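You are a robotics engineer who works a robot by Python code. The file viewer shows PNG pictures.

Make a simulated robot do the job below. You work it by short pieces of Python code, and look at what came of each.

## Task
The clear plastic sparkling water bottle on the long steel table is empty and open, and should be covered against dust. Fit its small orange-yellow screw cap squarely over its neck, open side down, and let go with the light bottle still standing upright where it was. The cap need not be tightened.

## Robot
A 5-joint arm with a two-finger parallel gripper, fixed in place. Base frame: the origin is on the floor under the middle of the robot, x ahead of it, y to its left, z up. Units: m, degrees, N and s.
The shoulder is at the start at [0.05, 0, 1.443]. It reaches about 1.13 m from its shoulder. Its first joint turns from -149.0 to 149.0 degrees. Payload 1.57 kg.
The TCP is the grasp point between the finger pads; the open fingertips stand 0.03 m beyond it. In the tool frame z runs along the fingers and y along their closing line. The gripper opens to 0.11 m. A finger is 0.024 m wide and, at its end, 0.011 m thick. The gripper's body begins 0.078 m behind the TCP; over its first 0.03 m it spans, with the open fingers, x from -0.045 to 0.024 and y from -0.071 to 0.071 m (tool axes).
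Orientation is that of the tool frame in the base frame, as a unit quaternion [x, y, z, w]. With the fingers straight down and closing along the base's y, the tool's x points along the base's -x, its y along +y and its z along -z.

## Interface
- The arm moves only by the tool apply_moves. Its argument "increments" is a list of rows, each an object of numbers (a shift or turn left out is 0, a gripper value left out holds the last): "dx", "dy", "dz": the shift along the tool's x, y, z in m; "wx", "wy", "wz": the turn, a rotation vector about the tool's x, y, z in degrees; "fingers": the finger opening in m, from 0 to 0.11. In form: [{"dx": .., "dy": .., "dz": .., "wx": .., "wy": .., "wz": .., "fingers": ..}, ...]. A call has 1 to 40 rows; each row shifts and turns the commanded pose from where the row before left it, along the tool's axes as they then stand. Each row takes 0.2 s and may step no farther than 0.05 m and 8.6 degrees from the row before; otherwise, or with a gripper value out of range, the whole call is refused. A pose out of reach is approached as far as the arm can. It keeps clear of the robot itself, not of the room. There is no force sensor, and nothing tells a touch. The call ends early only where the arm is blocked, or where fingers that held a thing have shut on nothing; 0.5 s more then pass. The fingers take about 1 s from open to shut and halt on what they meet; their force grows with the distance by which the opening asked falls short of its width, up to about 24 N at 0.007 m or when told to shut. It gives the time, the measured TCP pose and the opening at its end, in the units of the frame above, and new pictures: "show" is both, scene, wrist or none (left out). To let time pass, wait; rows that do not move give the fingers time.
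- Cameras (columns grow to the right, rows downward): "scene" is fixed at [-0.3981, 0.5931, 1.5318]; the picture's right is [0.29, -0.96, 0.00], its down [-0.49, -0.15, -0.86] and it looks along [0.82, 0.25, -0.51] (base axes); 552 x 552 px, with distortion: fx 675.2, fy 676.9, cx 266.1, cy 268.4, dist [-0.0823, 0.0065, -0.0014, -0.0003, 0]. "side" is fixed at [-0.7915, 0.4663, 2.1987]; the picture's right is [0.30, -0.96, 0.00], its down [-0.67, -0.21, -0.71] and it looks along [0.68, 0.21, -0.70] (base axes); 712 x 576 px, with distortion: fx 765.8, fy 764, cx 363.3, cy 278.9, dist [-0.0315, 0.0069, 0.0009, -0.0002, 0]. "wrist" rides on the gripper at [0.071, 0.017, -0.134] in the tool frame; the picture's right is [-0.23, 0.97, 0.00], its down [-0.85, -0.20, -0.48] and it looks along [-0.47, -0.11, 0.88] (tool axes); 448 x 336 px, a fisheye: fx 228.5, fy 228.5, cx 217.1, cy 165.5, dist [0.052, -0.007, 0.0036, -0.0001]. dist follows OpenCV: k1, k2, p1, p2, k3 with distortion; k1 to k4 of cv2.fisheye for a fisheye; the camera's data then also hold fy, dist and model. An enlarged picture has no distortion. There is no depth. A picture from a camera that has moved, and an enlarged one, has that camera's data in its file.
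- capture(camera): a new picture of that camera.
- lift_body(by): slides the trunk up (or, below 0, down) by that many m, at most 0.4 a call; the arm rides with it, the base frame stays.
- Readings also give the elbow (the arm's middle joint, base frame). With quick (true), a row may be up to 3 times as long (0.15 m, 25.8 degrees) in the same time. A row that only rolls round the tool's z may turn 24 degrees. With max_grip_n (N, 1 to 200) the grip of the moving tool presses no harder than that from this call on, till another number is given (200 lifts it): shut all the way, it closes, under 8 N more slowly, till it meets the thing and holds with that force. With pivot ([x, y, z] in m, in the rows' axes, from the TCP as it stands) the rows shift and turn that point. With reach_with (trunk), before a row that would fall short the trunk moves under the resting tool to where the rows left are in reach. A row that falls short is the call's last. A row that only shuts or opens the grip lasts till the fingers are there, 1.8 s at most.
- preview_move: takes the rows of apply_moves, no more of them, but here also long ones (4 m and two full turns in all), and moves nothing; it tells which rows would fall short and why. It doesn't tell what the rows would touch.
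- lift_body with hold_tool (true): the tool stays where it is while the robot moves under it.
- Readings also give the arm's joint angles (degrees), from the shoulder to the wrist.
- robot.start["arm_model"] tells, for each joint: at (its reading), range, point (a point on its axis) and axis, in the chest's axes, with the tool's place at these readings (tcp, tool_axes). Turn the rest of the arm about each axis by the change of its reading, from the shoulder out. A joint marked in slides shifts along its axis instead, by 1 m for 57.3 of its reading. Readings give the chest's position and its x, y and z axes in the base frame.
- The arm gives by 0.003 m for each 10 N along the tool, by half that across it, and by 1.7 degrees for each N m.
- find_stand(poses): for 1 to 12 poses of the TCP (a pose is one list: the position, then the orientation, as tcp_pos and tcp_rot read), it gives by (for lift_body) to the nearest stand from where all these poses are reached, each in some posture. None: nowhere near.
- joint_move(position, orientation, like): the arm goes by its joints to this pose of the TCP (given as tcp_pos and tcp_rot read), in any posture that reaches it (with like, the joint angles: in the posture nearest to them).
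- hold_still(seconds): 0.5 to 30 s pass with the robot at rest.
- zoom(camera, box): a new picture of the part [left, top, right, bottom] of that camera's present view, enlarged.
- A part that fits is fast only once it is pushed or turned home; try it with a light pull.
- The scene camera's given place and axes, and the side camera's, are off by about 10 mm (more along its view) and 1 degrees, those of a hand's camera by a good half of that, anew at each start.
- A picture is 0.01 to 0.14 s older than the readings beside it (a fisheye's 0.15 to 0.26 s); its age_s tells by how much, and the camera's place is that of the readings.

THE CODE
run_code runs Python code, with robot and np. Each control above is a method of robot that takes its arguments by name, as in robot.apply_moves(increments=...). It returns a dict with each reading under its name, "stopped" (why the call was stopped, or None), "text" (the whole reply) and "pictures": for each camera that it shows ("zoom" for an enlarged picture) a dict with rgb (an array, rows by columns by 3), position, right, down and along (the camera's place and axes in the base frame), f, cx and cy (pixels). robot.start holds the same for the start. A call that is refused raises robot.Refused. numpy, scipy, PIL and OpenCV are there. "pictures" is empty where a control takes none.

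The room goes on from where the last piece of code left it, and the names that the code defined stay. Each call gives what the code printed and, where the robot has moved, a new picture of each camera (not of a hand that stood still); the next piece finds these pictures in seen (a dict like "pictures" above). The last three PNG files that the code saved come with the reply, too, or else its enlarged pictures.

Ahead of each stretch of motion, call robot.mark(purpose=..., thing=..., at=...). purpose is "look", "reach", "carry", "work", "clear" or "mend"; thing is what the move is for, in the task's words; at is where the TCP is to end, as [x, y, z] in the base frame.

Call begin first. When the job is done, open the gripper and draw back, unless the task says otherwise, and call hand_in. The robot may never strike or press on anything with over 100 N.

Request:
begin()

```text
The code runs in /workdir/runs/start0.
time_s: 0.0
tcp_pos: [0.2611, 0.564, 1.2047]
tcp_rot: [-0.001, 1.0, -0.001, -0.001]
finger_gap: 0.11
joint angles: [-69.5, 0.0, 0.0, 4.8, 0.0, -90.0, 69.5]
elbow: [0.2299, 0.4712, 1.4434]
trunk travel left (down, up): [-0.938, 0.032]
chest position: [0.0001, 0.001, 1.4437]
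chest axes: [[1.0, -0.0004, 0.0002], [0.0004, 1.0, -0.0001], [-0.0002, 0.0001, 1.0]]
at 0 s; pictures: scene, wrist, side
```

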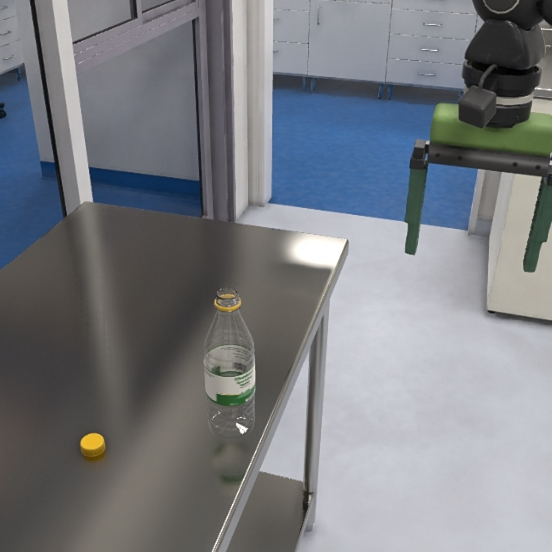

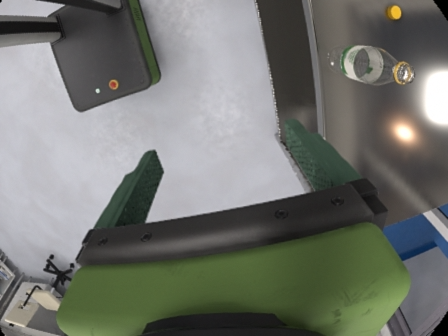

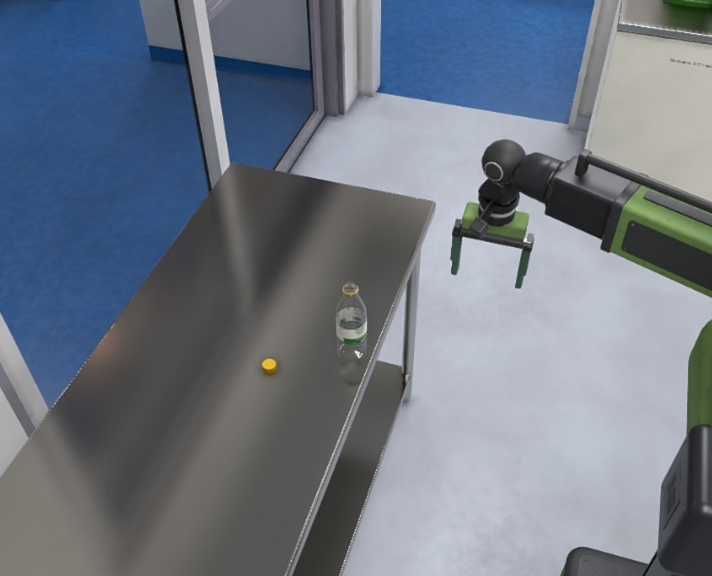

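```python
import pprint
from PIL import Image
s=robot.start
for k,v in s.items():
    if k!='pictures': print(k, ':', pprint.pformat(v))
for k,p in s['pictures'].items():
    print(k,{a:b for a,b in p.items() if a!='rgb'})
z1=robot.zoom(camera='scene',box=[63,415,123,475])
z2=robot.zoom(camera='scene',box=[150,280,310,440])
z3=robot.zoom(camera='scene',box=[198,270,258,330])
for z in (z1,z2,z3):
    print({a:b for a,b in z['pictures']['zoom'].items() if a!='rgb'}, z['pictures']['zoom']['rgb'].shape)
```

```text
stopped : None
text : ('time_s: 0.0\n'
 'tcp_pos: [0.2611, 0.564, 1.2047]\n'
 'tcp_rot: [-0.001, 1.0, -0.001, -0.001]\n'
 'finger_gap: 0.11\n'
 'joint angles: [-69.5, 0.0, 0.0, 4.8, 0.0, -90.0, 69.5]\n'
 'elbow: [0.2299, 0.4712, 1.4434]\n'
 'trunk travel left (down, up): [-0.938, 0.032]\n'
 'chest position: [0.0001, 0.001, 1.4437]\n'
 'chest axes: [[1.0, -0.0004, 0.0002], [0.0004, 1.0, -0.0001], [-0.0002, '
 '0.0001, 1.0]]')
time_s : 0.0
tcp_pos : [0.2611, 0.564, 1.2047]
tcp_rot : [-0.001, 1.0, -0.001, -0.001]
finger_gap : 0.11
joint angles : [-69.5, 0.0, 0.0, 4.8, 0.0, -90.0, 69.5]
elbow : [0.2299, 0.4712, 1.4434]
trunk travel left (down, up) : [-0.938, 0.032]
chest position : [0.0001, 0.001, 1.4437]
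chest axes : [[1.0, -0.0004, 0.0002], [0.0004, 1.0, -0.0001], [-0.0002, 0.0001, 1.0]]
arm_model : {'at': [-69.47, 0.0, 0.0, 4.75, 0.0, -90.0, 69.49],
 'axis': [[-0.0002, 0.0001, -1.0],
          [0.0, 0.0, 0.0],
          [0.0, 0.0, 0.0],
          [0.3507, 0.9365, 0.0],
          [0.3507, 0.9365, 0.0],
          [0.9365, -0.3507, -0.0002],
          [-0.0002, 0.0, -1.0]],
 'point': [[0.0502, -0.0001, -0.1099],
           [0.0503, -0.0001, 0.0001],
           [0.1906, 0.3745, 0.0001],
           [0.2267, 0.4709, 0.0001],
           [0.2267, 0.4709, 0.0001],
           [0.2617, 0.5646, 0.0001],
           [0.2617, 0.5646, -0.0649]],
 'range': [[-147.0, 147.0],
           [0.0, 0.0],
           [0.0, 0.0],
           [0.0, 22.0],
           [-164.0, 164.0],
           [-115.0, 115.0],
           [-172.0, 172.0]],
 'slides': [False, False, False, True, False, False, False],
 'tcp': [0.2617, 0.5646, -0.2379],
 'tool_axes': [[-1.0, 0.0003, 0.0002],
               [0.0003, 1.0, 0.0],
               [-0.0002, 0.0, -1.0]]}
scene {'position': array([-0.3981,  0.5931,  1.5318]), 'right': array([ 0.2854, -0.9584,  0.    ]), 'down': array([-0.488 , -0.1453, -0.8607]), 'along': array([ 0.8249,  0.2456, -0.5092]), 'f': 675.2, 'cx': 266.1, 'cy': 268.4, 'fy': 676.9, 'dist': array([-0.0823,  0.0065, -0.0014, -0.0003,  0.    ]), 'model': 'radial', 'age_s': 0.121}
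wrist {'position': array([0.1913, 0.5834, 1.3408]), 'right': array([ 2.267e-01,  9.740e-01, -4.000e-04]), 'down': array([ 0.855 , -0.1988,  0.4791]), 'along': array([ 0.4666, -0.1089, -0.8778]), 'f': 228.5, 'cx': 217.1, 'cy': 165.5, 'fy': 228.5, 'dist': array([ 0.052 , -0.007 ,  0.0036, -0.0001]), 'model': 'fisheye', 'age_s': 0.236}
side {'position': array([-0.7915,  0.4663,  2.1987]), 'right': array([ 0.2953, -0.9554,  0.    ]), 'down': array([-0.6721, -0.2077, -0.7107]), 'along': array([ 0.679 ,  0.2099, -0.7035]), 'f': 765.8, 'cx': 363.3, 'cy': 278.9, 'fy': 764.0, 'dist': array([-0.0315,  0.0069,  0.0009, -0.0002,  0.    ]), 'model': 'radial', 'age_s': 0.121}
{'position': array([-0.3981,  0.5931,  1.5318]), 'right': array([ 0.2854, -0.9584,  0.    ]), 'down': array([-0.488 , -0.1453, -0.8607]), 'along': array([ 0.8249,  0.2456, -0.5092]), 'f': 6000.1, 'cx': 1833.5, 'cy': -1310.8, 'age_s': 0.121} (552, 552, 3)
{'position': array([-0.3981,  0.5931,  1.5318]), 'right': array([ 0.2854, -0.9584,  0.    ]), 'down': array([-0.488 , -0.1453, -0.8607]), 'along': array([ 0.8249,  0.2456, -0.5092]), 'f': 2310.9, 'cx': 400.7, 'cy': -39.5, 'age_s': 0.121} (552, 552, 3)
{'position': array([-0.3981,  0.5931,  1.5318]), 'right': array([ 0.2854, -0.9584,  0.    ]), 'down': array([-0.488 , -0.1453, -0.8607]), 'along': array([ 0.8249,  0.2456, -0.5092]), 'f': 6197.8, 'cx': 626.3, 'cy': -14.3, 'age_s': 0.121} (552, 552, 3)
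at 0 s; pictures: 002_zoom.png, 003_zoom.png, 004_zoom.png
```

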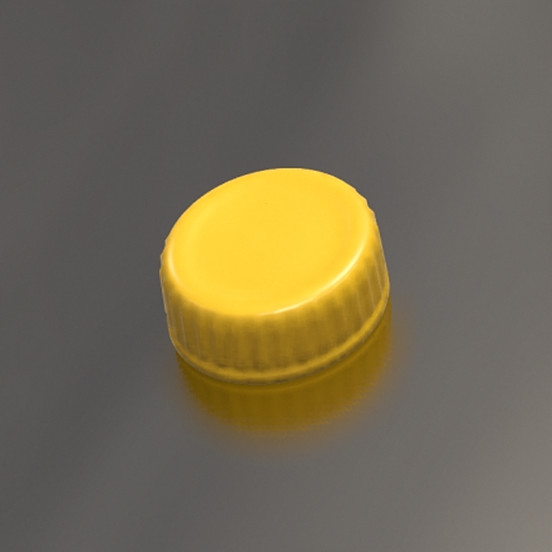

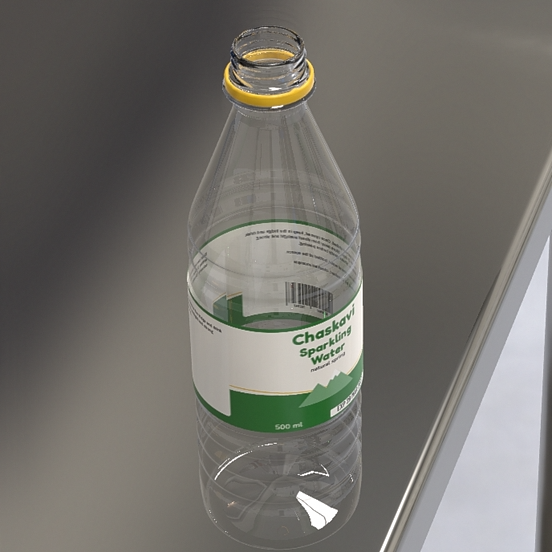

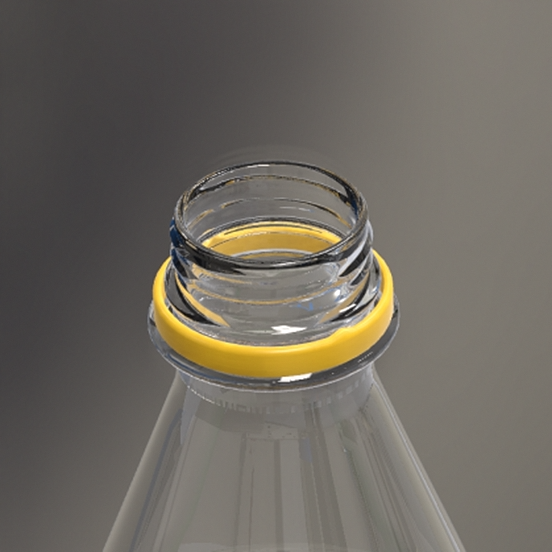

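```python
z4=robot.zoom(camera='side',box=[245,342,293,390])
z5=robot.zoom(camera='side',box=[326,266,374,314])
z6=robot.zoom(camera='wrist',box=[320,0,432,112])
for z in (z4,z5,z6):
    print({a:b for a,b in z['pictures']['zoom'].items() if a!='rgb'}, z['pictures']['zoom']['rgb'].shape)
```

```text
{'position': array([-0.7915,  0.4663,  2.1987]), 'right': array([ 0.2953, -0.9554,  0.    ]), 'down': array([-0.6721, -0.2077, -0.7107]), 'along': array([ 0.679 ,  0.2099, -0.7035]), 'f': 9174.3, 'cx': 1486.2, 'cy': -758.4, 'age_s': 0.121} (577, 712, 3)
{'position': array([-0.7915,  0.4663,  2.1987]), 'right': array([ 0.2953, -0.9554,  0.    ]), 'down': array([-0.6721, -0.2077, -0.7107]), 'along': array([ 0.679 ,  0.2099, -0.7035]), 'f': 9190.4, 'cx': 515.4, 'cy': 154.9, 'age_s': 0.121} (577, 712, 3)
{'position': array([0.1913, 0.5834, 1.3408]), 'right': array([ 2.267e-01,  9.740e-01, -4.000e-04]), 'down': array([ 0.855 , -0.1988,  0.4791]), 'along': array([ 0.4666, -0.1089, -0.8778]), 'f': 391.1, 'cx': -190.4, 'cy': 519.0, 'age_s': 0.236} (448, 448, 3)
at 0 s; pictures: 005_zoom.png, 006_zoom.png, 007_zoom.png
```

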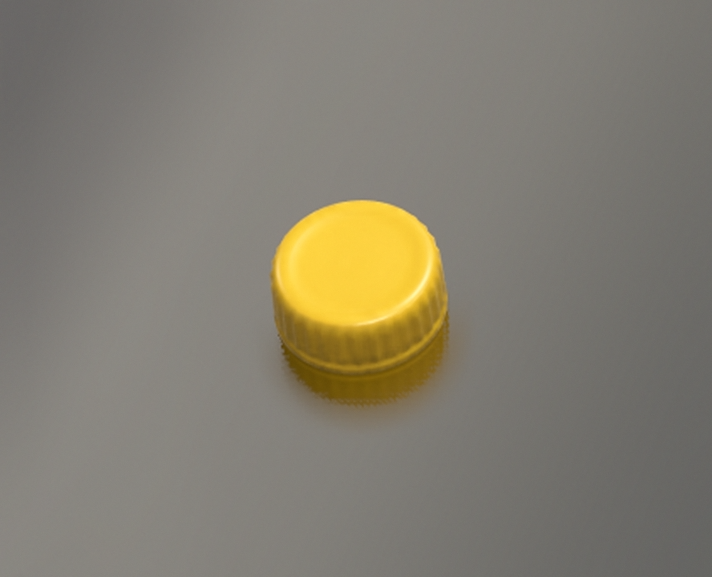

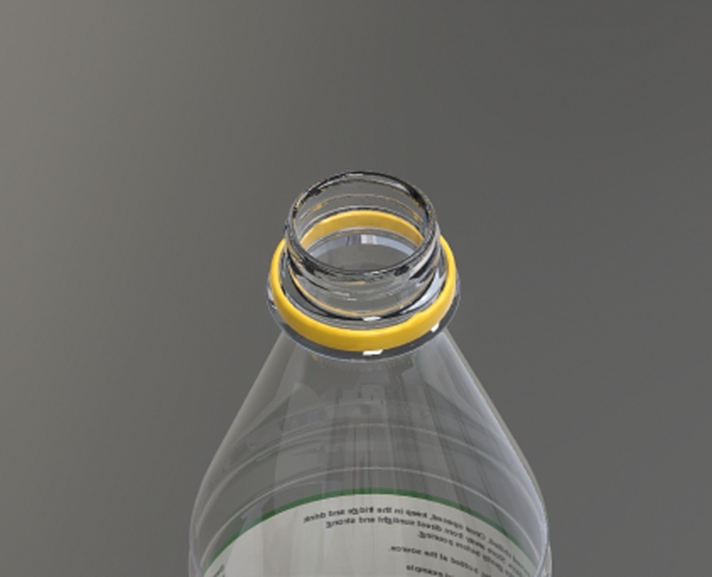

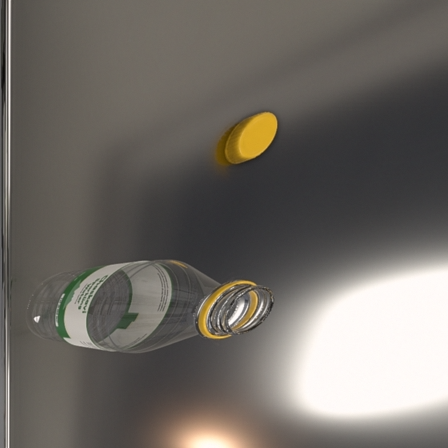

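```python
import cv2
from scipy.spatial.transform import Rotation as Ro
def ray(p,u,v):
    if 'dist' in p:
        K=np.array([[p['f'],0,p['cx']],[0,p['fy'],p['cy']],[0,0,1]])
        pts=np.array([[[u,v]]],float)
        if p['model']=='fisheye': x,y=cv2.fisheye.undistortPoints(pts,K,np.array(p['dist']))[0,0]
        else: x,y=cv2.undistortPoints(pts,K,np.array(p['dist']))[0,0]
    else:
        x=(u-p['cx'])/p['f']; y=(v-p['cy'])/p.get('fy',p['f'])
    d=x*np.array(p['right'])+y*np.array(p['down'])+np.array(p['along'])
    return np.array(p['position']),d/np.linalg.norm(d)
def proj(p,P):
    P=np.atleast_2d(P)-p['position']
    c=np.stack([P@p['right'],P@p['down'],P@p['along']],1)
    if 'dist' in p:
        K=np.array([[p['f'],0,p['cx']],[0,p['fy'],p['cy']],[0,0,1]])
        if p['model']=='fisheye': return cv2.fisheye.projectPoints(c[None],np.zeros(3),np.zeros(3),K,np.array(p['dist']))[0][0]
        return cv2.projectPoints(c,np.zeros(3),np.zeros(3),K,np.array(p['dist']))[0][:,0]
    return np.stack([p['cx']+p['f']*c[:,0]/c[:,2],p['cy']+p['f']*c[:,1]/c[:,2]],1)
def tri(rays):
    A=np.zeros((3,3));b=np.zeros(3)
    for o,d in rays:
        M=np.eye(3)-np.outer(d,d);A+=M;b+=M@o
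    P=np.linalg.solve(A,b)
    return P,[round(float(np.linalg.norm(np.cross(P-o,d))),4) for o,d in rays]
Z=lambda z:z['pictures']['zoom']
capr=[ray(Z(z1),268,240),ray(Z(z4),356,263),ray(Z(z6),257,135)]
nkr=[ray(Z(z3),271,213),ray(Z(z5),362,224),ray(Z(z6),250,309)]
for r in (capr,nkr):
    print(tri(r),tri(r[:2]),tri([r[0],r[2]]),tri(r[1:]),sep='\n');print()
C=tri(capr)[0];N=tri(nkr)[0]
for z,P,w in ((z1,C,222),(z4,C,173),(z3,N,193),(z5,N,151),(z3,N,242)):
    p=Z(z);print(w/p['f']*((P-p['position'])@p['along']))
```

```text
(array([0.1520317 , 0.98328606, 0.89276637]), [0.011, 0.0097, 0.0017])
(array([0.10024087, 0.95102873, 0.95803654]), [0.0076, 0.0076])
(array([0.15325109, 0.99567875, 0.88263683]), [0.0034, 0.0034])
(array([0.15327049, 0.97394514, 0.89905536]), [0.0022, 0.0022])

(array([0.24921831, 0.82468984, 1.09157504]), [0.0095, 0.0091, 0.0008])
(array([0.24591359, 0.82375536, 1.09472622]), [0.0092, 0.0092])
(array([0.25165717, 0.83400297, 1.08490231]), [0.0029, 0.0029])
(array([0.24649266, 0.81460858, 1.09991943]), [0.0008, 0.0008])

0.032375543061755094
0.03145158797294836
0.025379599416882122
0.025643188770091613
0.03182312465743769
at 0 s; pictures: none, as the robot has not moved
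```

```python
def Rtool(az,tilt):
    a=np.radians(az);t=np.radians(tilt)
    r=np.array([np.cos(a),np.sin(a),0]);tg=np.array([-np.sin(a),np.cos(a),0])
    z=np.sin(t)*r-np.cos(t)*np.array([0,0,1.]);y=tg;x=np.cross(y,z)
    return Ro.from_matrix(np.stack([x,y,z],1))
def rows_for(p0,R0,poses,fingers=None):
    rows=[];p=np.array(p0,float);R=R0
    for i,(q,S) in enumerate(poses):
        d=R.inv().apply(np.array(q)-p);w=(R.inv()*S).as_rotvec(degrees=True)
        row=dict(dx=d[0],dy=d[1],dz=d[2],wx=w[0],wy=w[1],wz=w[2])
        row={k:float(v) for k,v in row.items()}
        if fingers is not None and fingers[i] is not None: row['fingers']=float(fingers[i])
        rows.append(row);p=np.array(q,float);R=S
    return rows
p0=np.array(s['tcp_pos']);R0=Ro.from_quat(s['tcp_rot'])
azC=np.degrees(np.arctan2(C[1],C[0]-0.05));print(azC)
for tilt in (0,18,22,25):
    R=Rtool(azC,tilt)
    g=C+[0,0,-0.006]-R.apply([0,0,0.027])
    r=robot.preview_move(increments=rows_for(p0,R0,[(np.r_[g[:2],1.21],R),(g+[0,0,0.1],R),(g,R)]))
    print(tilt,r['text'])
    print(robot.find_stand(poses=[list(g)+list(R.as_quat())])['text'])
f1=robot.zoom(camera='scene',box=[392,125,552,285])
f2=robot.zoom(camera='side',box=[435,190,545,300])
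f3=robot.zoom(camera='wrist',box=[110,60,350,240])
```

```text
84.07584578469209
0 would fall short: row 1, 2, 3 (row 1: the arm can't take that pose from this posture; short by 0.173 m and 33.0 degrees; no clear posture reaches the last pose from here; with reach_with the robot looks for a place from which the rows are in reach)
by: None
18 would fall short: row 1, 2, 3 (row 1: the arm can't take that pose from this posture; short by 0.159 m and 32.0 degrees; no clear posture reaches the last pose from here; with reach_with the robot looks for a place from which the rows are in reach)
by: None
22 would fall short: row 1, 2, 3 (row 1: the arm can't take that pose from this posture; short by 0.231 m and 47.0 degrees; no clear posture reaches the last pose from here; with reach_with the robot looks for a place from which the rows are in reach)
by: None
25 would fall short: row 1, 2, 3 (row 1: the arm can't take that pose from this posture; short by 0.249 m and 51.0 degrees; no clear posture reaches the last pose from here; with reach_with the robot looks for a place from which the rows are in reach)
by: None
at 0 s; pictures: scene, wrist, side, 016_zoom.png, 017_zoom.png, 018_zoom.png
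```

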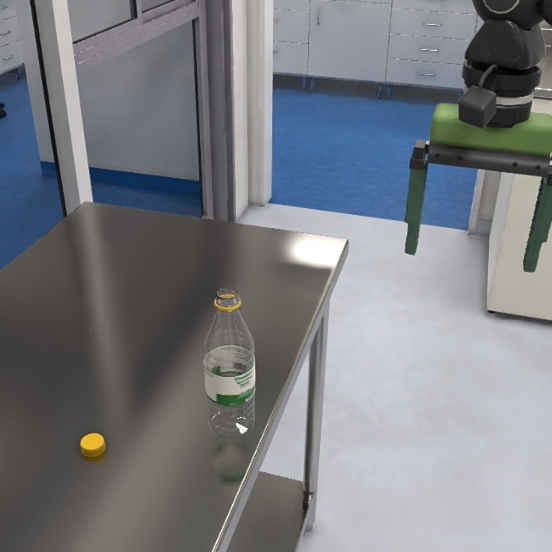

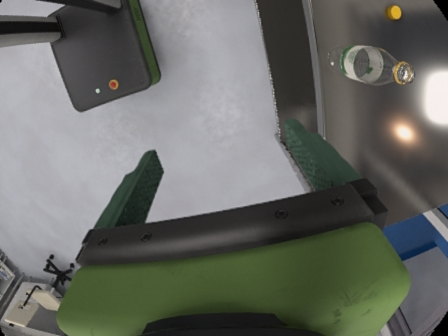

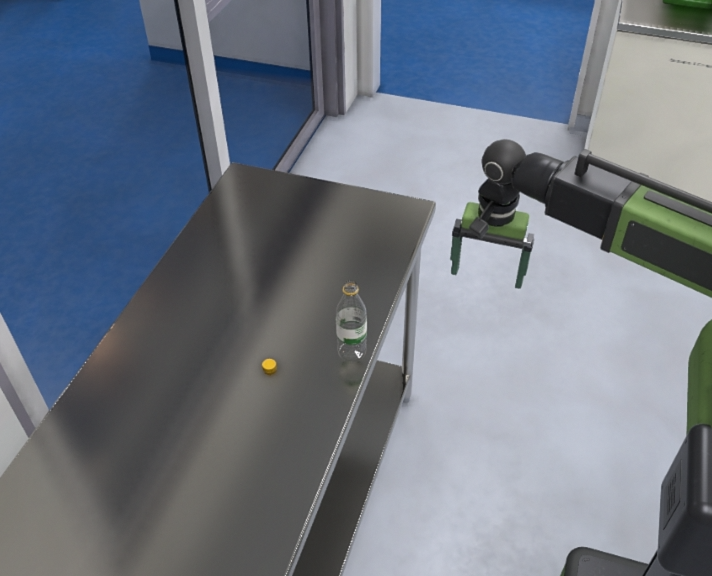

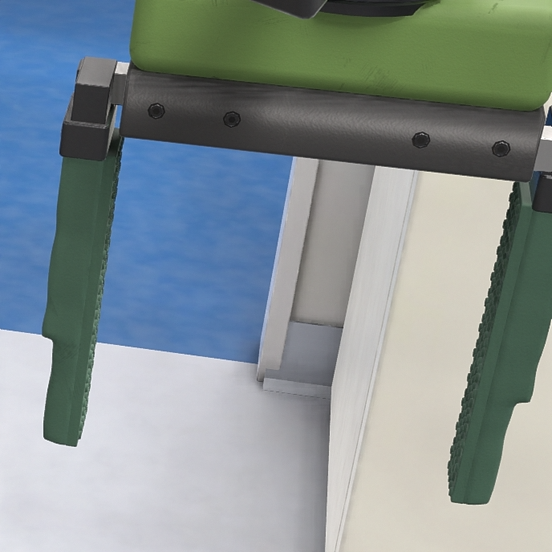

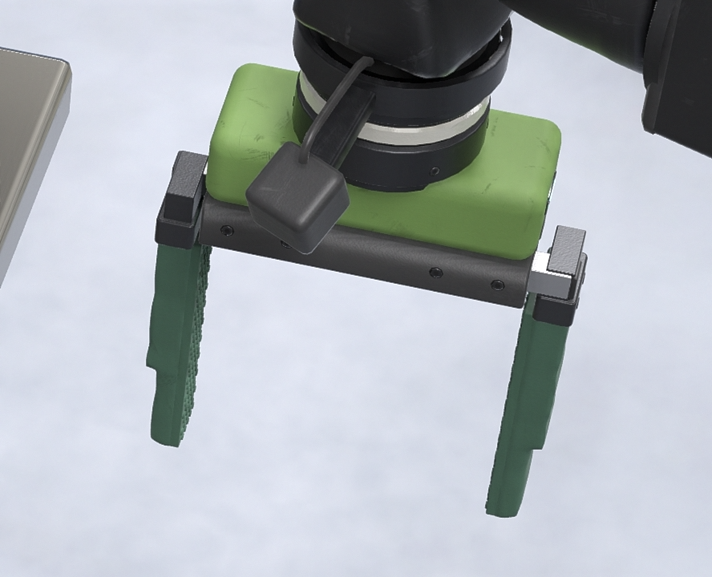

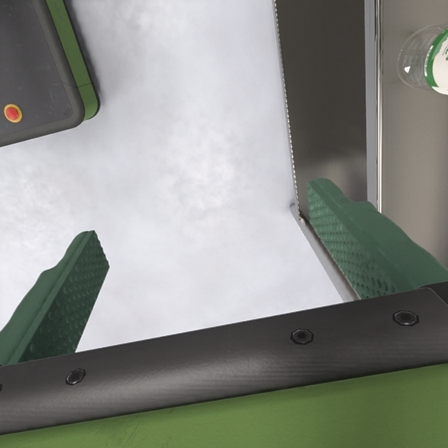

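```python
def pol(az,r,z): 
    a=np.radians(az);return np.array([0.05+r*np.cos(a),r*np.sin(a),z])
for tilt in (0,20,25,30,35,40,45,60):
    R=Rtool(azC,tilt)
    out=[]
    for rw in (0.7,0.8,0.82,0.84,0.86,0.88,0.90):
        g=pol(azC,rw+0.238*np.sin(np.radians(tilt)),0.915)
        r=robot.find_stand(poses=[list(map(float,g))+list(map(float,R.as_quat()))])
        out.append((round(rw+0.238*np.sin(np.radians(tilt)),3),r['by']))
    print(tilt,[(float(a),b) for a,b in out])
print(r.keys())
```

```text
0 [(0.7, None), (0.8, None), (0.82, None), (0.84, None), (0.86, None), (0.88, None), (0.9, None)]
20 [(0.781, None), (0.881, None), (0.901, None), (0.921, None), (0.941, None), (0.961, None), (0.981, None)]
25 [(0.801, None), (0.901, None), (0.921, None), (0.941, None), (0.961, None), (0.981, None), (1.001, None)]
30 [(0.819, None), (0.919, None), (0.939, None), (0.959, None), (0.979, None), (0.999, None), (1.019, None)]
35 [(0.837, None), (0.937, None), (0.957, None), (0.977, None), (0.997, None), (1.017, None), (1.037, None)]
40 [(0.853, None), (0.953, None), (0.973, None), (0.993, None), (1.013, None), (1.033, None), (1.053, None)]
45 [(0.868, None), (0.968, None), (0.988, None), (1.008, None), (1.028, None), (1.048, None), (1.068, None)]
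60 [(0.906, None), (1.006, None), (1.026, None), (1.046, None), (1.066, None), (1.086, None), (1.106, None)]
dict_keys(['stopped', 'text', 'by', 'pictures'])
at 0 s; pictures: scene, wrist, side
```

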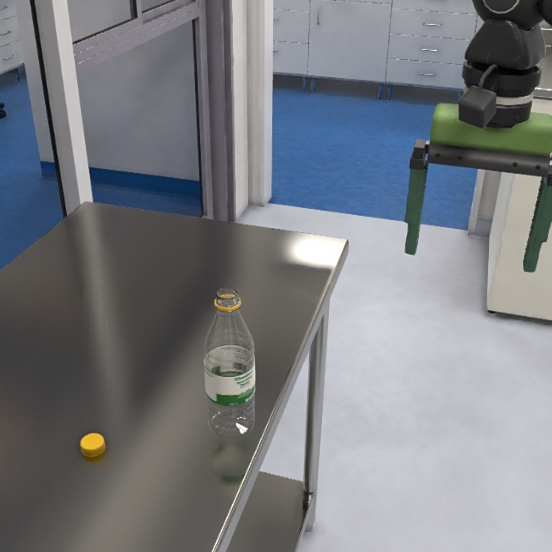

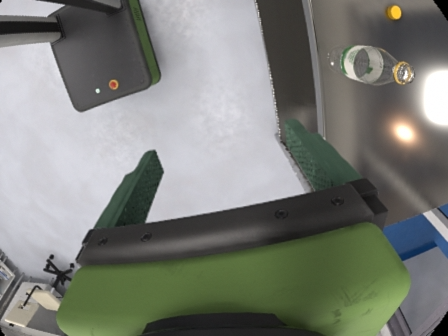

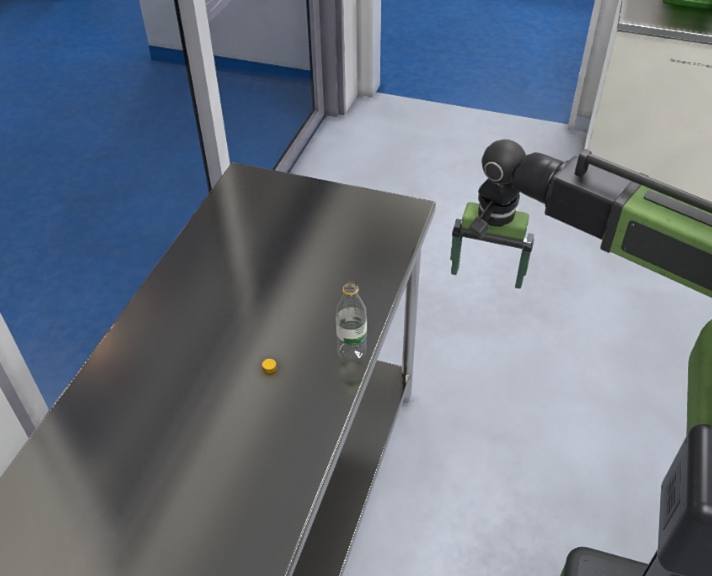

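```python
def pose(p,R): return list(map(float,p))+list(map(float,R.as_quat()))
for dz in (0,-0.02,-0.05,-0.1,-0.2,-0.29,-0.3):
    print(dz,robot.find_stand(poses=[pose(p0+[0,0,dz],R0)])['text'],'|',robot.preview_move(increments=[{'dz':-dz}])['text'])
for row in ({'dy':0.1},{'dy':0.2},{'dy':0.3},{'dy':0.35},{'wz':-30},{'wz':-70},{'wz':-84},{'dx':0.1}):
    print(row,robot.preview_move(increments=[row])['text'])
```

```text
0 by: 0.0 | every row is in reach
-0.02 by: None | would fall short: row 1 (row 1: the arm can't take that pose from this posture; short by 0.02 m and 0.0 degrees; no clear posture reaches the last pose from here; with reach_with the robot looks for a place from which the rows are in reach)
-0.05 by: None | would fall short: row 1 (row 1: the arm can't take that pose from this posture; short by 0.049 m and 0.0 degrees; the last pose is in reach with the trunk moved by -0.05 m; with reach_with the robot looks for a place from which the rows are in reach)
-0.1 by: -0.1 | would fall short: row 1 (row 1: the arm can't take that pose from this posture; short by 0.099 m and 0.0 degrees; the last pose is in reach with the trunk moved by -0.1 m; with reach_with the robot looks for a place from which the rows are in reach)
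-0.2 by: -0.2 | would fall short: row 1 (row 1: the arm can't take that pose from this posture; short by 0.199 m and 0.0 degrees; the last pose is in reach with the trunk moved by -0.2 m; with reach_with the robot looks for a place from which the rows are in reach)
-0.29 by: None | would fall short: row 1 (row 1: the arm can't take that pose from this posture; short by 0.289 m and 0.0 degrees; no clear posture reaches the last pose from here; with reach_with the robot looks for a place from which the rows are in reach)
-0.3 by: -0.3 | would fall short: row 1 (row 1: the arm can't take that pose from this posture; short by 0.299 m and 0.0 degrees; the last pose is in reach with the trunk moved by -0.3 m; with reach_with the robot looks for a place from which the rows are in reach)
{'dy': 0.1} every row is in reach
{'dy': 0.2} every row is in reach
{'dy': 0.3} every row is in reach
{'dy': 0.35} would fall short: row 1 (row 1: joint 2 at its end (1 is at the shoulder); short by 0.044 m and 0.0 degrees; no clear posture reaches the last pose from here; with reach_with the robot looks for a place from which the rows are in reach)
{'wz': -30} every row is in reach
{'wz': -70} every row is in reach
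{'wz': -84} every row is in reach
{'dx': 0.1} every row is in reach
at 0 s; pictures: scene, wrist, side
```

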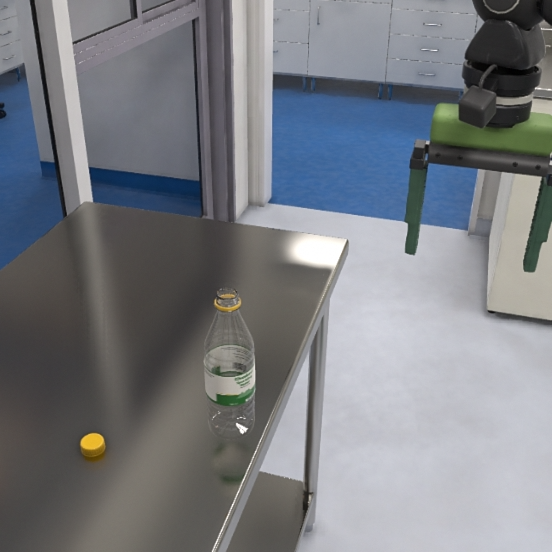

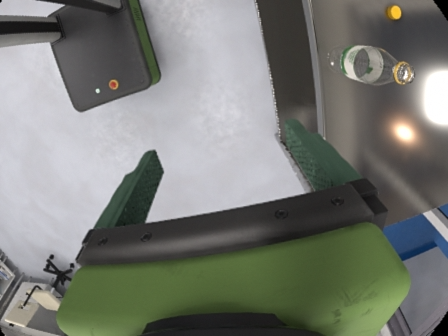

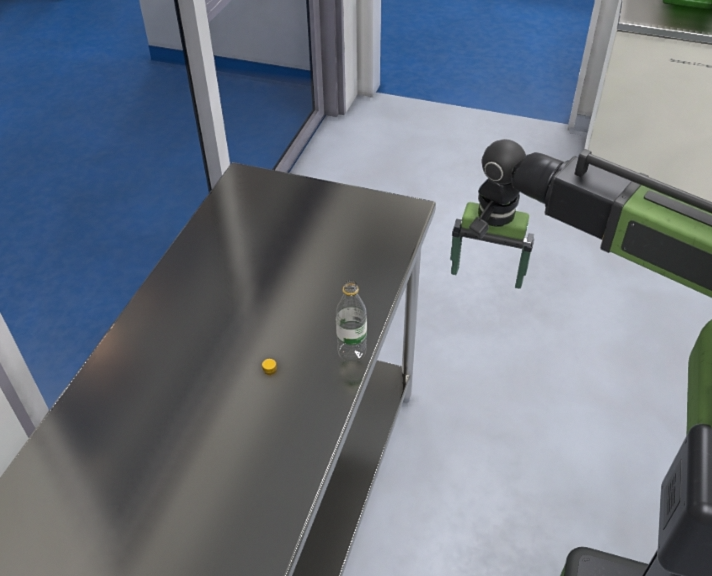

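```python
am=s['arm_model']
def fk(q,chest=None):
    # q: 7 readings -> tool pose in chest axes
    p=np.array(am['tcp']);R=Ro.from_matrix(np.array(am['tool_axes']).T)
    for i in range(6,-1,-1):
        d=q[i]-am['at'][i];ax=np.array(am['axis'][i])
        if np.linalg.norm(ax)==0: continue
        ax=ax/np.linalg.norm(ax)
        if am['slides'][i]: p=p+ax*d/57.3
        else:
            Q=Ro.from_rotvec(ax*np.radians(d));o=np.array(am['point'][i]);p=o+Q.apply(p-o);R=Q*R
    return p,R
def overlay(p,polys,name,scale=1):
    im=cv2.resize(np.ascontiguousarray(p['rgb']).astype(np.uint8),None,fx=scale,fy=scale,interpolation=cv2.INTER_CUBIC)
    for P in polys:
        uv=(proj(p,np.array(P,float))+0.5)*scale-0.5
        cv2.polylines(im,[np.round(uv*16).astype(np.int32)],True,(255,0,0),1,cv2.LINE_AA,4)
    Image.fromarray(im).save(name)
def fingerpolys(p,R,gap):
    out=[]
    for sg in (1,-1):
        out.append(p+R.apply([[x,sg*y,0.03] for x,y in ((.012,gap/2),(.012,gap/2+.011),(-.012,gap/2+.011),(-.012,gap/2))]))
        out.append(p+R.apply([[x,sg*gap/2,z] for x,z in ((.012,.03),(.012,-.07),(-.012,-.07),(-.012,.03))]))
    return out
for z,n,sc in ((f1,'a.png',1.5),(f2,'b.png',1.3),(f3,'c.png',2)):
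    overlay(Z(z),fingerpolys(p0,R0,0.11),n,sc)
```

```text
at 0 s; pictures: a.png, b.png, c.png
```

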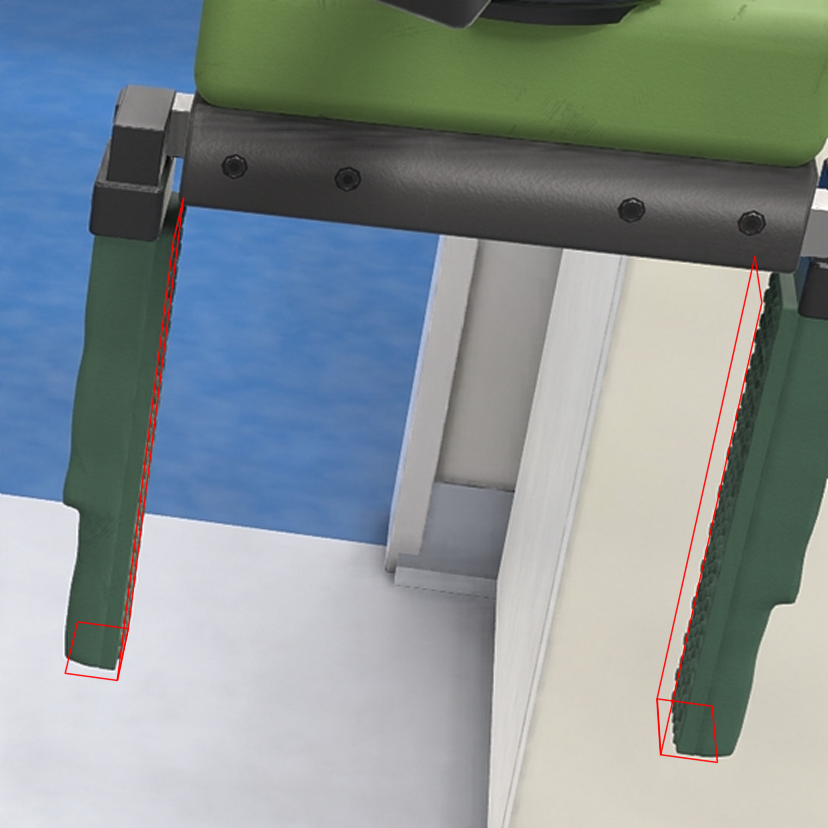

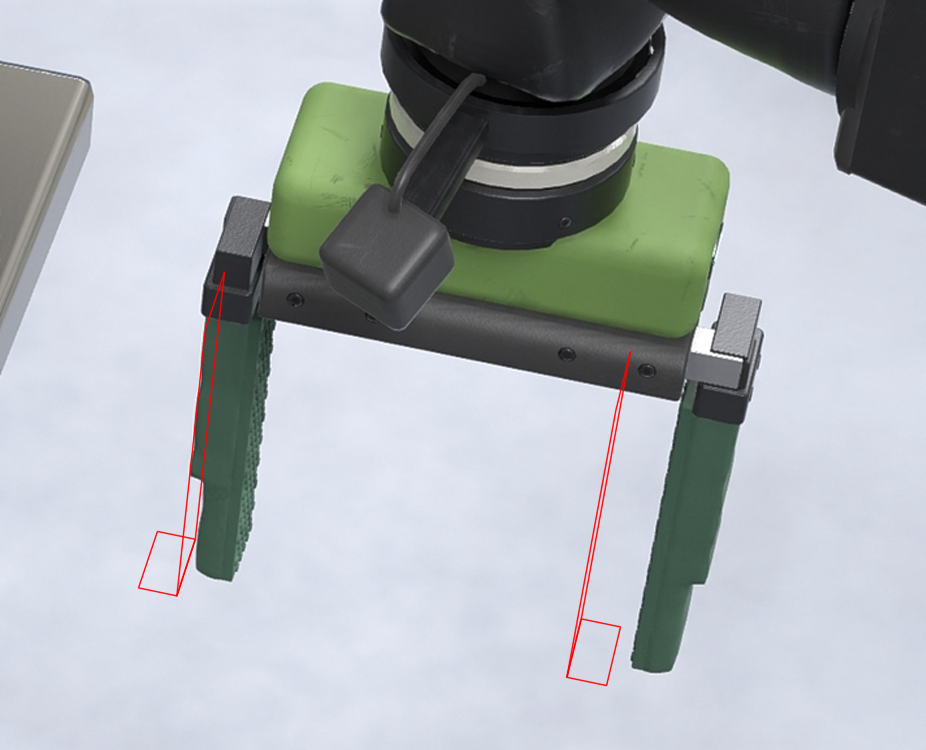

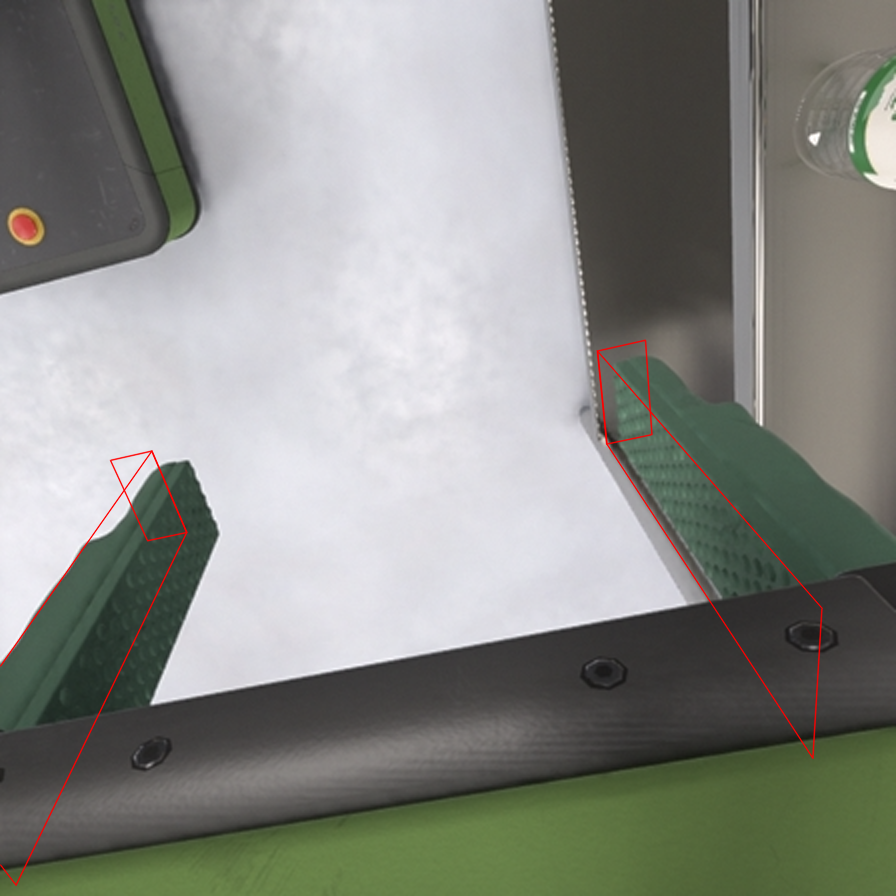

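```python
w1=robot.zoom(camera='wrist',box=[370,0,420,50])
w2=robot.zoom(camera='wrist',box=[378,48,428,98])
def state(r): return np.array(r['tcp_pos']),Ro.from_quat(r['tcp_rot'])
def joint_rows(qa,qb,n,fa=None,fb=None,ease=True):
    qa=np.array(qa,float);qb=np.array(qb,float)
    t=np.arange(1,n+1)/n
    if ease: t=0.5*t+0.5*(3*t**2-2*t**3)
    poses=[fk(qa+(qb-qa)*u) for u in t]
    fg=None if fa is None else [fa+(fb-fa)*u for u in t]
    return rows_for(*fk(qa),poses,fg)
q0=am['at']
TILT=25
def q_for(P,L=0.262,x=0.0,tilt=TILT):
    # point at tool (x,0,L-0.238) over P
    az=np.degrees(np.arctan2(P[1],P[0]-0.0502));r=np.hypot(P[0]-0.0502,P[1]);t=np.radians(tilt)
    rw=r-L*np.sin(t)+x*np.cos(t)
    return [-az,0,0,4.75+(rw-np.hypot(0.2617-0.0502,0.5647))*57.3,0,-90+tilt,0]
q1=q_for([0.153,0.995],x=0.003);print(q1,fk(q1)[0])
rows=joint_rows(q0,q1,14,0.11,0.06)
print(max(np.linalg.norm([r['dx'],r['dy'],r['dz']]) for r in rows),max(np.linalg.norm([r['wx'],r['wy'],r['wz']]) for r in rows))
print(robot.preview_move(increments=rows)['text'])
for e in (21.8,22.0,22.2):
    qq=list(q1);qq[3]=e;print(e,robot.preview_move(increments=joint_rows(q0,qq,14))['text'])
```

```text
[np.float64(-84.10132454390033), 0, 0, np.float64(21.325833978482645), 0, -65, 0] [ 0.15224077  0.98754136 -0.21553674]
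0.0394025516297614 7.7829513535033366
every row is in reach
21.8 would fall short: row 14 (row 14: joint 2 at its end (1 is at the shoulder); short by 0.006 m and 1.0 degrees; no clear posture reaches the last pose from here; with reach_with the robot looks for a place from which the rows are in reach)
22.0 would fall short: row 14 (row 14: joint 2 at its end (1 is at the shoulder); short by 0.012 m and 2.0 degrees; no clear posture reaches the last pose from here; with reach_with the robot looks for a place from which the rows are in reach)
22.2 would fall short: row 14 (row 14: joint 2 at its end (1 is at the shoulder); short by 0.017 m and 3.0 degrees; no clear posture reaches the last pose from here; with reach_with the robot looks for a place from which the rows are in reach)
at 0 s; pictures: scene, wrist, side, 100_zoom.png, 101_zoom.png
```

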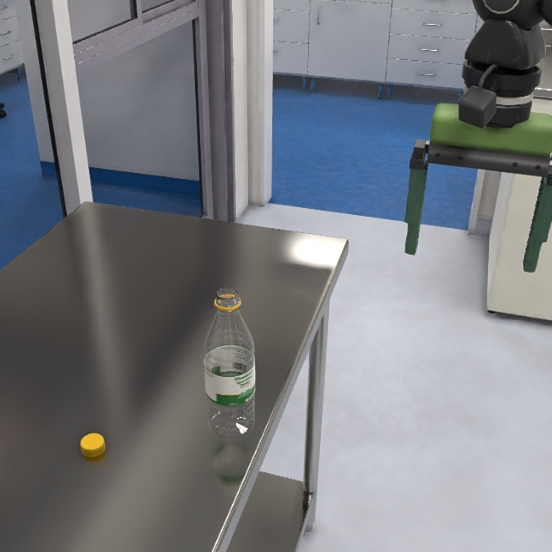

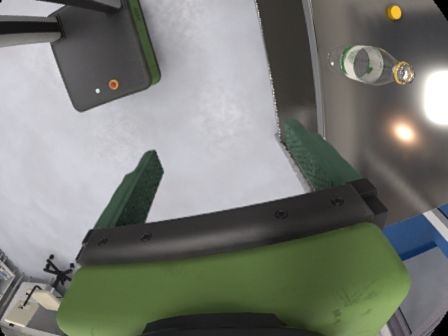

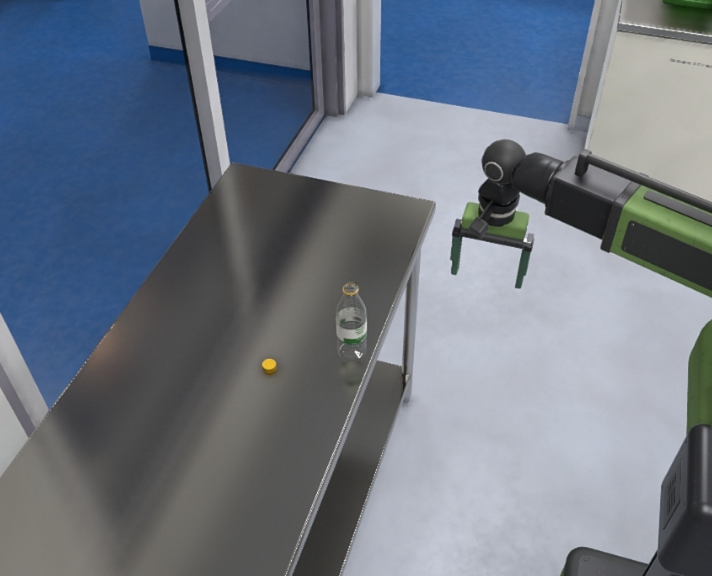

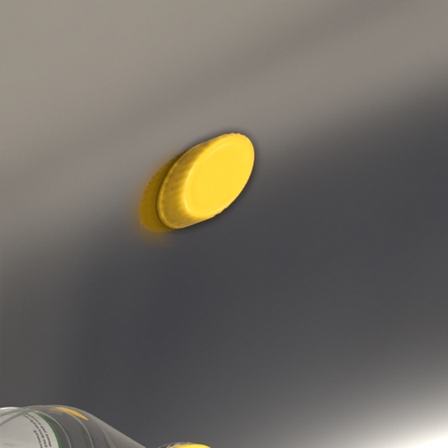

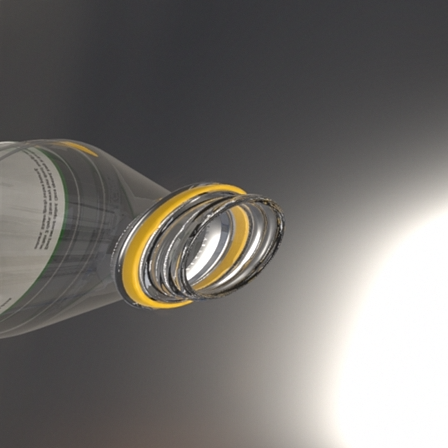

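```python
from scipy.optimize import least_squares
wp=s['pictures']['wrist']
W_pos=np.array([0.071,0.017,-0.134])
Rn=fk(q0)[1]
W_R=Rn.inv()*Ro.from_matrix(np.stack([wp['right'],wp['down'],wp['along']],1))
print(W_R.as_matrix().T, Rn.inv().apply(wp['position']-p0))
CAM0={k:(np.array(s['pictures'][k]['position']),Ro.from_matrix(np.stack([s['pictures'][k][a] for a in('right','down','along')],1))) for k in('scene','side')}
CAM0['wrist']=(W_pos,W_R)
POSES=[(np.array([0.2615,0.5646,1.2053]),Rn)]
OBS=[]  # cam, pic, pose idx, point name, u, v, sigma_px
def add(cam,z,i,d,sig,sc=1):
    p=Z(z) if 'pictures' in z else z
    for n,(u,v) in d.items(): OBS.append((cam,p,i,n,(u+.5)/sc-.5,(v+.5)/sc-.5,sig))
add('scene',z1,0,{'cap':(268,240)},3);add('side',z4,0,{'cap':(356,263)},3);add('wrist',w1,0,{'cap':(220,176)},2)
add('scene',z3,0,{'neck':(271,213)},3);add('side',z5,0,{'neck':(362,224)},3);add('wrist',w2,0,{'neck':(232,246)},2)
add('scene',f1,0,{'s1':(233.5,166),'s2':(347.5,178.5),'s3':(631,209.5),'s4':(751.5,222.5)},1,1.5)
add('side',f2,0,{'s1':(295,299.5),'s3':(566.5,354),'s4':(646.5,370.5)},1,1.3)
add('wrist',f3,0,{'s1':(811,635),'s2':(603.5,672),'s3':(151,753)},1,2)
add('scene',f1,0,{('t',1,1,.11):(116,669),('t',1,-1,.11):(678,753)},3,1.5)
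add('side',f2,0,{('t',1,1,.11):(233,581),('t',1,-1,.11):(632,667)},3,1.3)
add('wrist',f3,0,{('t',1,1,.11):(616,364),('t',1,-1,.11):(188,461),('t',-1,-1,.11):(219,534),('t',-1,1,.11):(619,443)},1.5,2)
def unpack(x):
    d={};k=0
    for c in('scene','side','wrist'):
        p,R=CAM0[c];d[c]=(p+R.apply(x[k:k+3]),R*Ro.from_rotvec(x[k+3:k+6]));k+=6
    d['cap']=C+x[k:k+3];d['neck']=N+x[k+3:k+6];k+=6
    sx,sz,a,b,hw=np.array([0.024,-0.07,0.052,0.028,0.0105])+x[k:k+5];k+=5
    d['tool']={'s1':[sx,a,sz],'s2':[sx,b,sz],'s3':[sx,-b,sz],'s4':[sx,-a,sz]};d['hw']=hw
    d['held']=np.array([0,0,0.02])+x[k:k+3];k+=3
    d['poses']=[(p+x[k+6*i:k+6*i+3],R*Ro.from_rotvec(x[k+6*i+3:k+6*i+6])) for i,(p,R) in enumerate(POSES)]
    return d
def campic(d,cam,pic,i=None,pose=None):
    p,R=d[cam]
    if cam=='wrist':
        tp,tR=d['poses'][i] if pose is None else pose;p=tp+tR.apply(p);R=tR*R
    M=R.as_matrix();q=dict(pic);q.update(position=p,right=M[:,0],down=M[:,1],along=M[:,2]);return q
def point(d,n,i):
    tp,tR=d['poses'][i]
    if n in('cap','neck'): return d[n]
    if n=='held': return tp+tR.apply(d['held'])
    if isinstance(n,tuple): return tp+tR.apply([n[1]*d['hw'],n[2]*n[3]/2,0.03])
    return tp+tR.apply(d['tool'][n])
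def solve(verbose=True):
    sig=np.r_[[.007,.007,.015,.012,.012,.012]*2,[.004,.004,.008,.007,.007,.007],[1]*6,[.01,.05,.05,.05,.001],[.1]*3,([.0007]*3+[.0015]*3)*len(POSES)]
    def res(x):
        d=unpack(x);r=[]
        for cam,pic,i,n,u,v,sg in OBS:
            r+=list((proj(campic(d,cam,pic,i),point(d,n,i))[0]-[u,v])/sg)
        return np.r_[r,x/sig]
    o=least_squares(res,np.zeros(len(sig)),x_scale=np.minimum(sig,.01),diff_step=None)
    d=unpack(o.x);sd=np.sqrt(np.diag(np.linalg.inv(o.jac.T@o.jac)))
    np.set_printoptions(precision=4,suppress=True,linewidth=150)
    print('cost',o.cost,'n',2*len(OBS));print(o.x[:18].reshape(3,6))
    print('cap',d['cap'],sd[18:21]);print('neck',d['neck'],sd[21:24]);print(np.array(d['tool']['s1']),d['tool']['s2'][1],d['hw'],'held',d['held'],sd[29:32])
    print(o.x[32:].reshape(-1,6))
    for ob,r in zip(OBS,o.fun[:2*len(OBS)].reshape(-1,2)):
        if np.abs(r).max()>2: print(ob[0],ob[2],ob[3],r)
    return d
D=solve()
```

```text
[[-2.26383456e-01  9.74038204e-01  3.29380385e-04]
 [-8.54918591e-01 -1.98535913e-01 -4.79267872e-01]
 [-4.66759824e-01 -1.08779911e-01  8.77668615e-01]] [ 0.06983304  0.01937906 -0.13608604]
cost 8.306733678520702 n 48
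[[ 0.0063 -0.0014  0.0195 -0.0041 -0.0034 -0.0058]
 [-0.0019 -0.0001  0.0221 -0.0017 -0.0078 -0.0022]
 [-0.0024  0.0002 -0.0107 -0.0032 -0.0064  0.0067]]
cap [0.1518 0.9855 0.8922] [0.0024 0.0032 0.0037]
neck [0.2485 0.8293 1.0888] [0.0016 0.0019 0.002 ]
[ 0.0219  0.0457 -0.0854] 0.025017219417875547 0.011008827534789524 held [-0.    0.    0.02] [0.1 0.1 0.1]
[[-0.0001  0.      0.     -0.0001 -0.0001  0.0002]]
at 0 s; pictures: none, as the robot has not moved
```

```python
TILT=24
q1=q_for(D['cap'],x=0.003,tilt=TILT);print(q1)
rows=joint_rows(q0,q1,14,0.11,0.06)
pv=robot.preview_move(increments=rows)['text'];print(pv)
assert pv.startswith('every')
robot.mark(purpose='reach',thing='orange-yellow screw cap',at=[0.151,0.977,0.913])
r=robot.apply_moves(increments=rows);print(r['text']);r1=r
print(fk(q1)[0]+r['chest position'],fk(q1)[1].as_quat())
```

```text
[np.float64(-84.11273464459006), 0, 0, np.float64(21.01930388916869), 0, -66, 0]
every row is in reach
time_s: 3.6
tcp_pos: [0.1506, 0.978, 1.2257]
tcp_rot: [-0.655, 0.727, 0.139, 0.156]
finger_gap: 0.0591
joint angles: [-84.2, 0.0, 0.0, 21.0, -0.1, -66.0, 0.2]
elbow: [0.1287, 0.7836, 1.4401]
joints allow a turn about the tool's z of: [170.0, -170.0]
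trunk travel left (down, up): [-0.938, 0.032]
chest position: [0.0, 0.0011, 1.4434]
chest axes: [[1.0, -0.0004, 0.0003], [0.0004, 1.0, -0.0001], [-0.0003, 0.0001, 1.0]]
[0.1511 0.9796 1.2261] [-0.6552  0.7263  0.1393  0.1543]
at 4 s; pictures: scene, wrist, side
```

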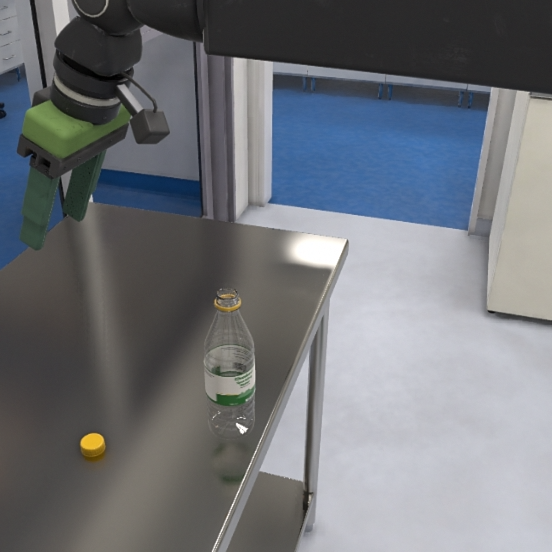

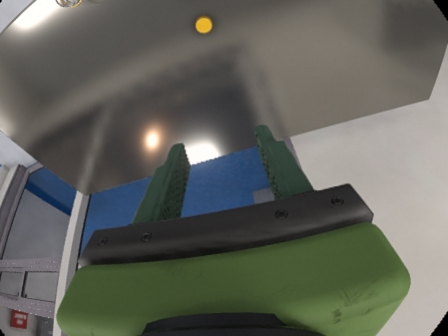

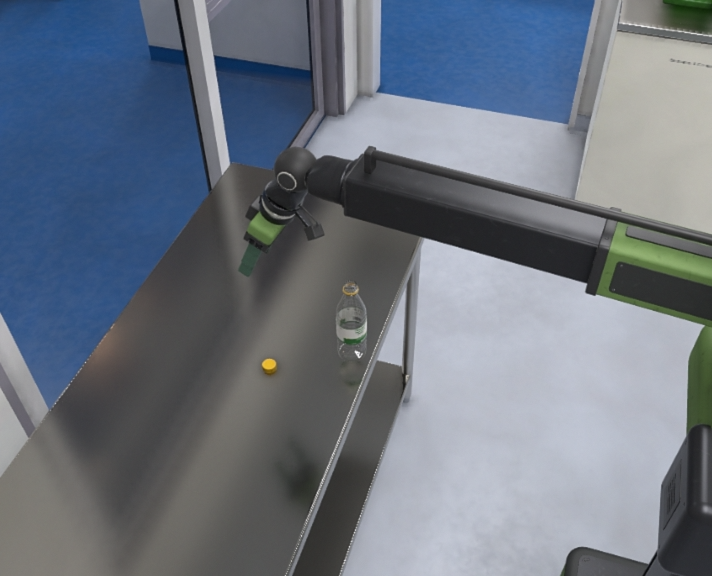

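```python
g1=robot.zoom(camera='scene',box=[0,125,135,260])
g2=robot.zoom(camera='side',box=[215,195,305,285])
g3=robot.zoom(camera='wrist',box=[179,0,229,50])
g4=robot.zoom(camera='wrist',box=[150,90,300,240])
def mosaic(zs,name,h=None):
    ims=[np.asarray(Z(z)['rgb'] if isinstance(z,dict) else z).astype(np.uint8) for z in zs]
    H=max(i.shape[0] for i in ims)
    Image.fromarray(np.hstack([np.pad(i,((0,H-i.shape[0]),(0,0),(0,0))) for i in ims])).save(name)
P1=state(r1)
overlay(campic(D,'scene',Z(g1)),fingerpolys(*P1,0.0591),'a.png',1.5)
overlay(campic(D,'side',Z(g2)),fingerpolys(*P1,0.0591),'b.png',1.3)
mosaic([g4,g3],'c.png')
print(proj(campic(D,'wrist',Z(g3),pose=P1),D['cap']))
print(g3['text'])
print(P1[1].inv().apply(Z(g3)['position']-P1[0]))
```

```text
[[221.2344 234.4201]]
6.19 times; it has an f, cx and cy of its own
[ 0.0697  0.0152 -0.1335]
at 4 s; pictures: a.png, b.png, c.png
```

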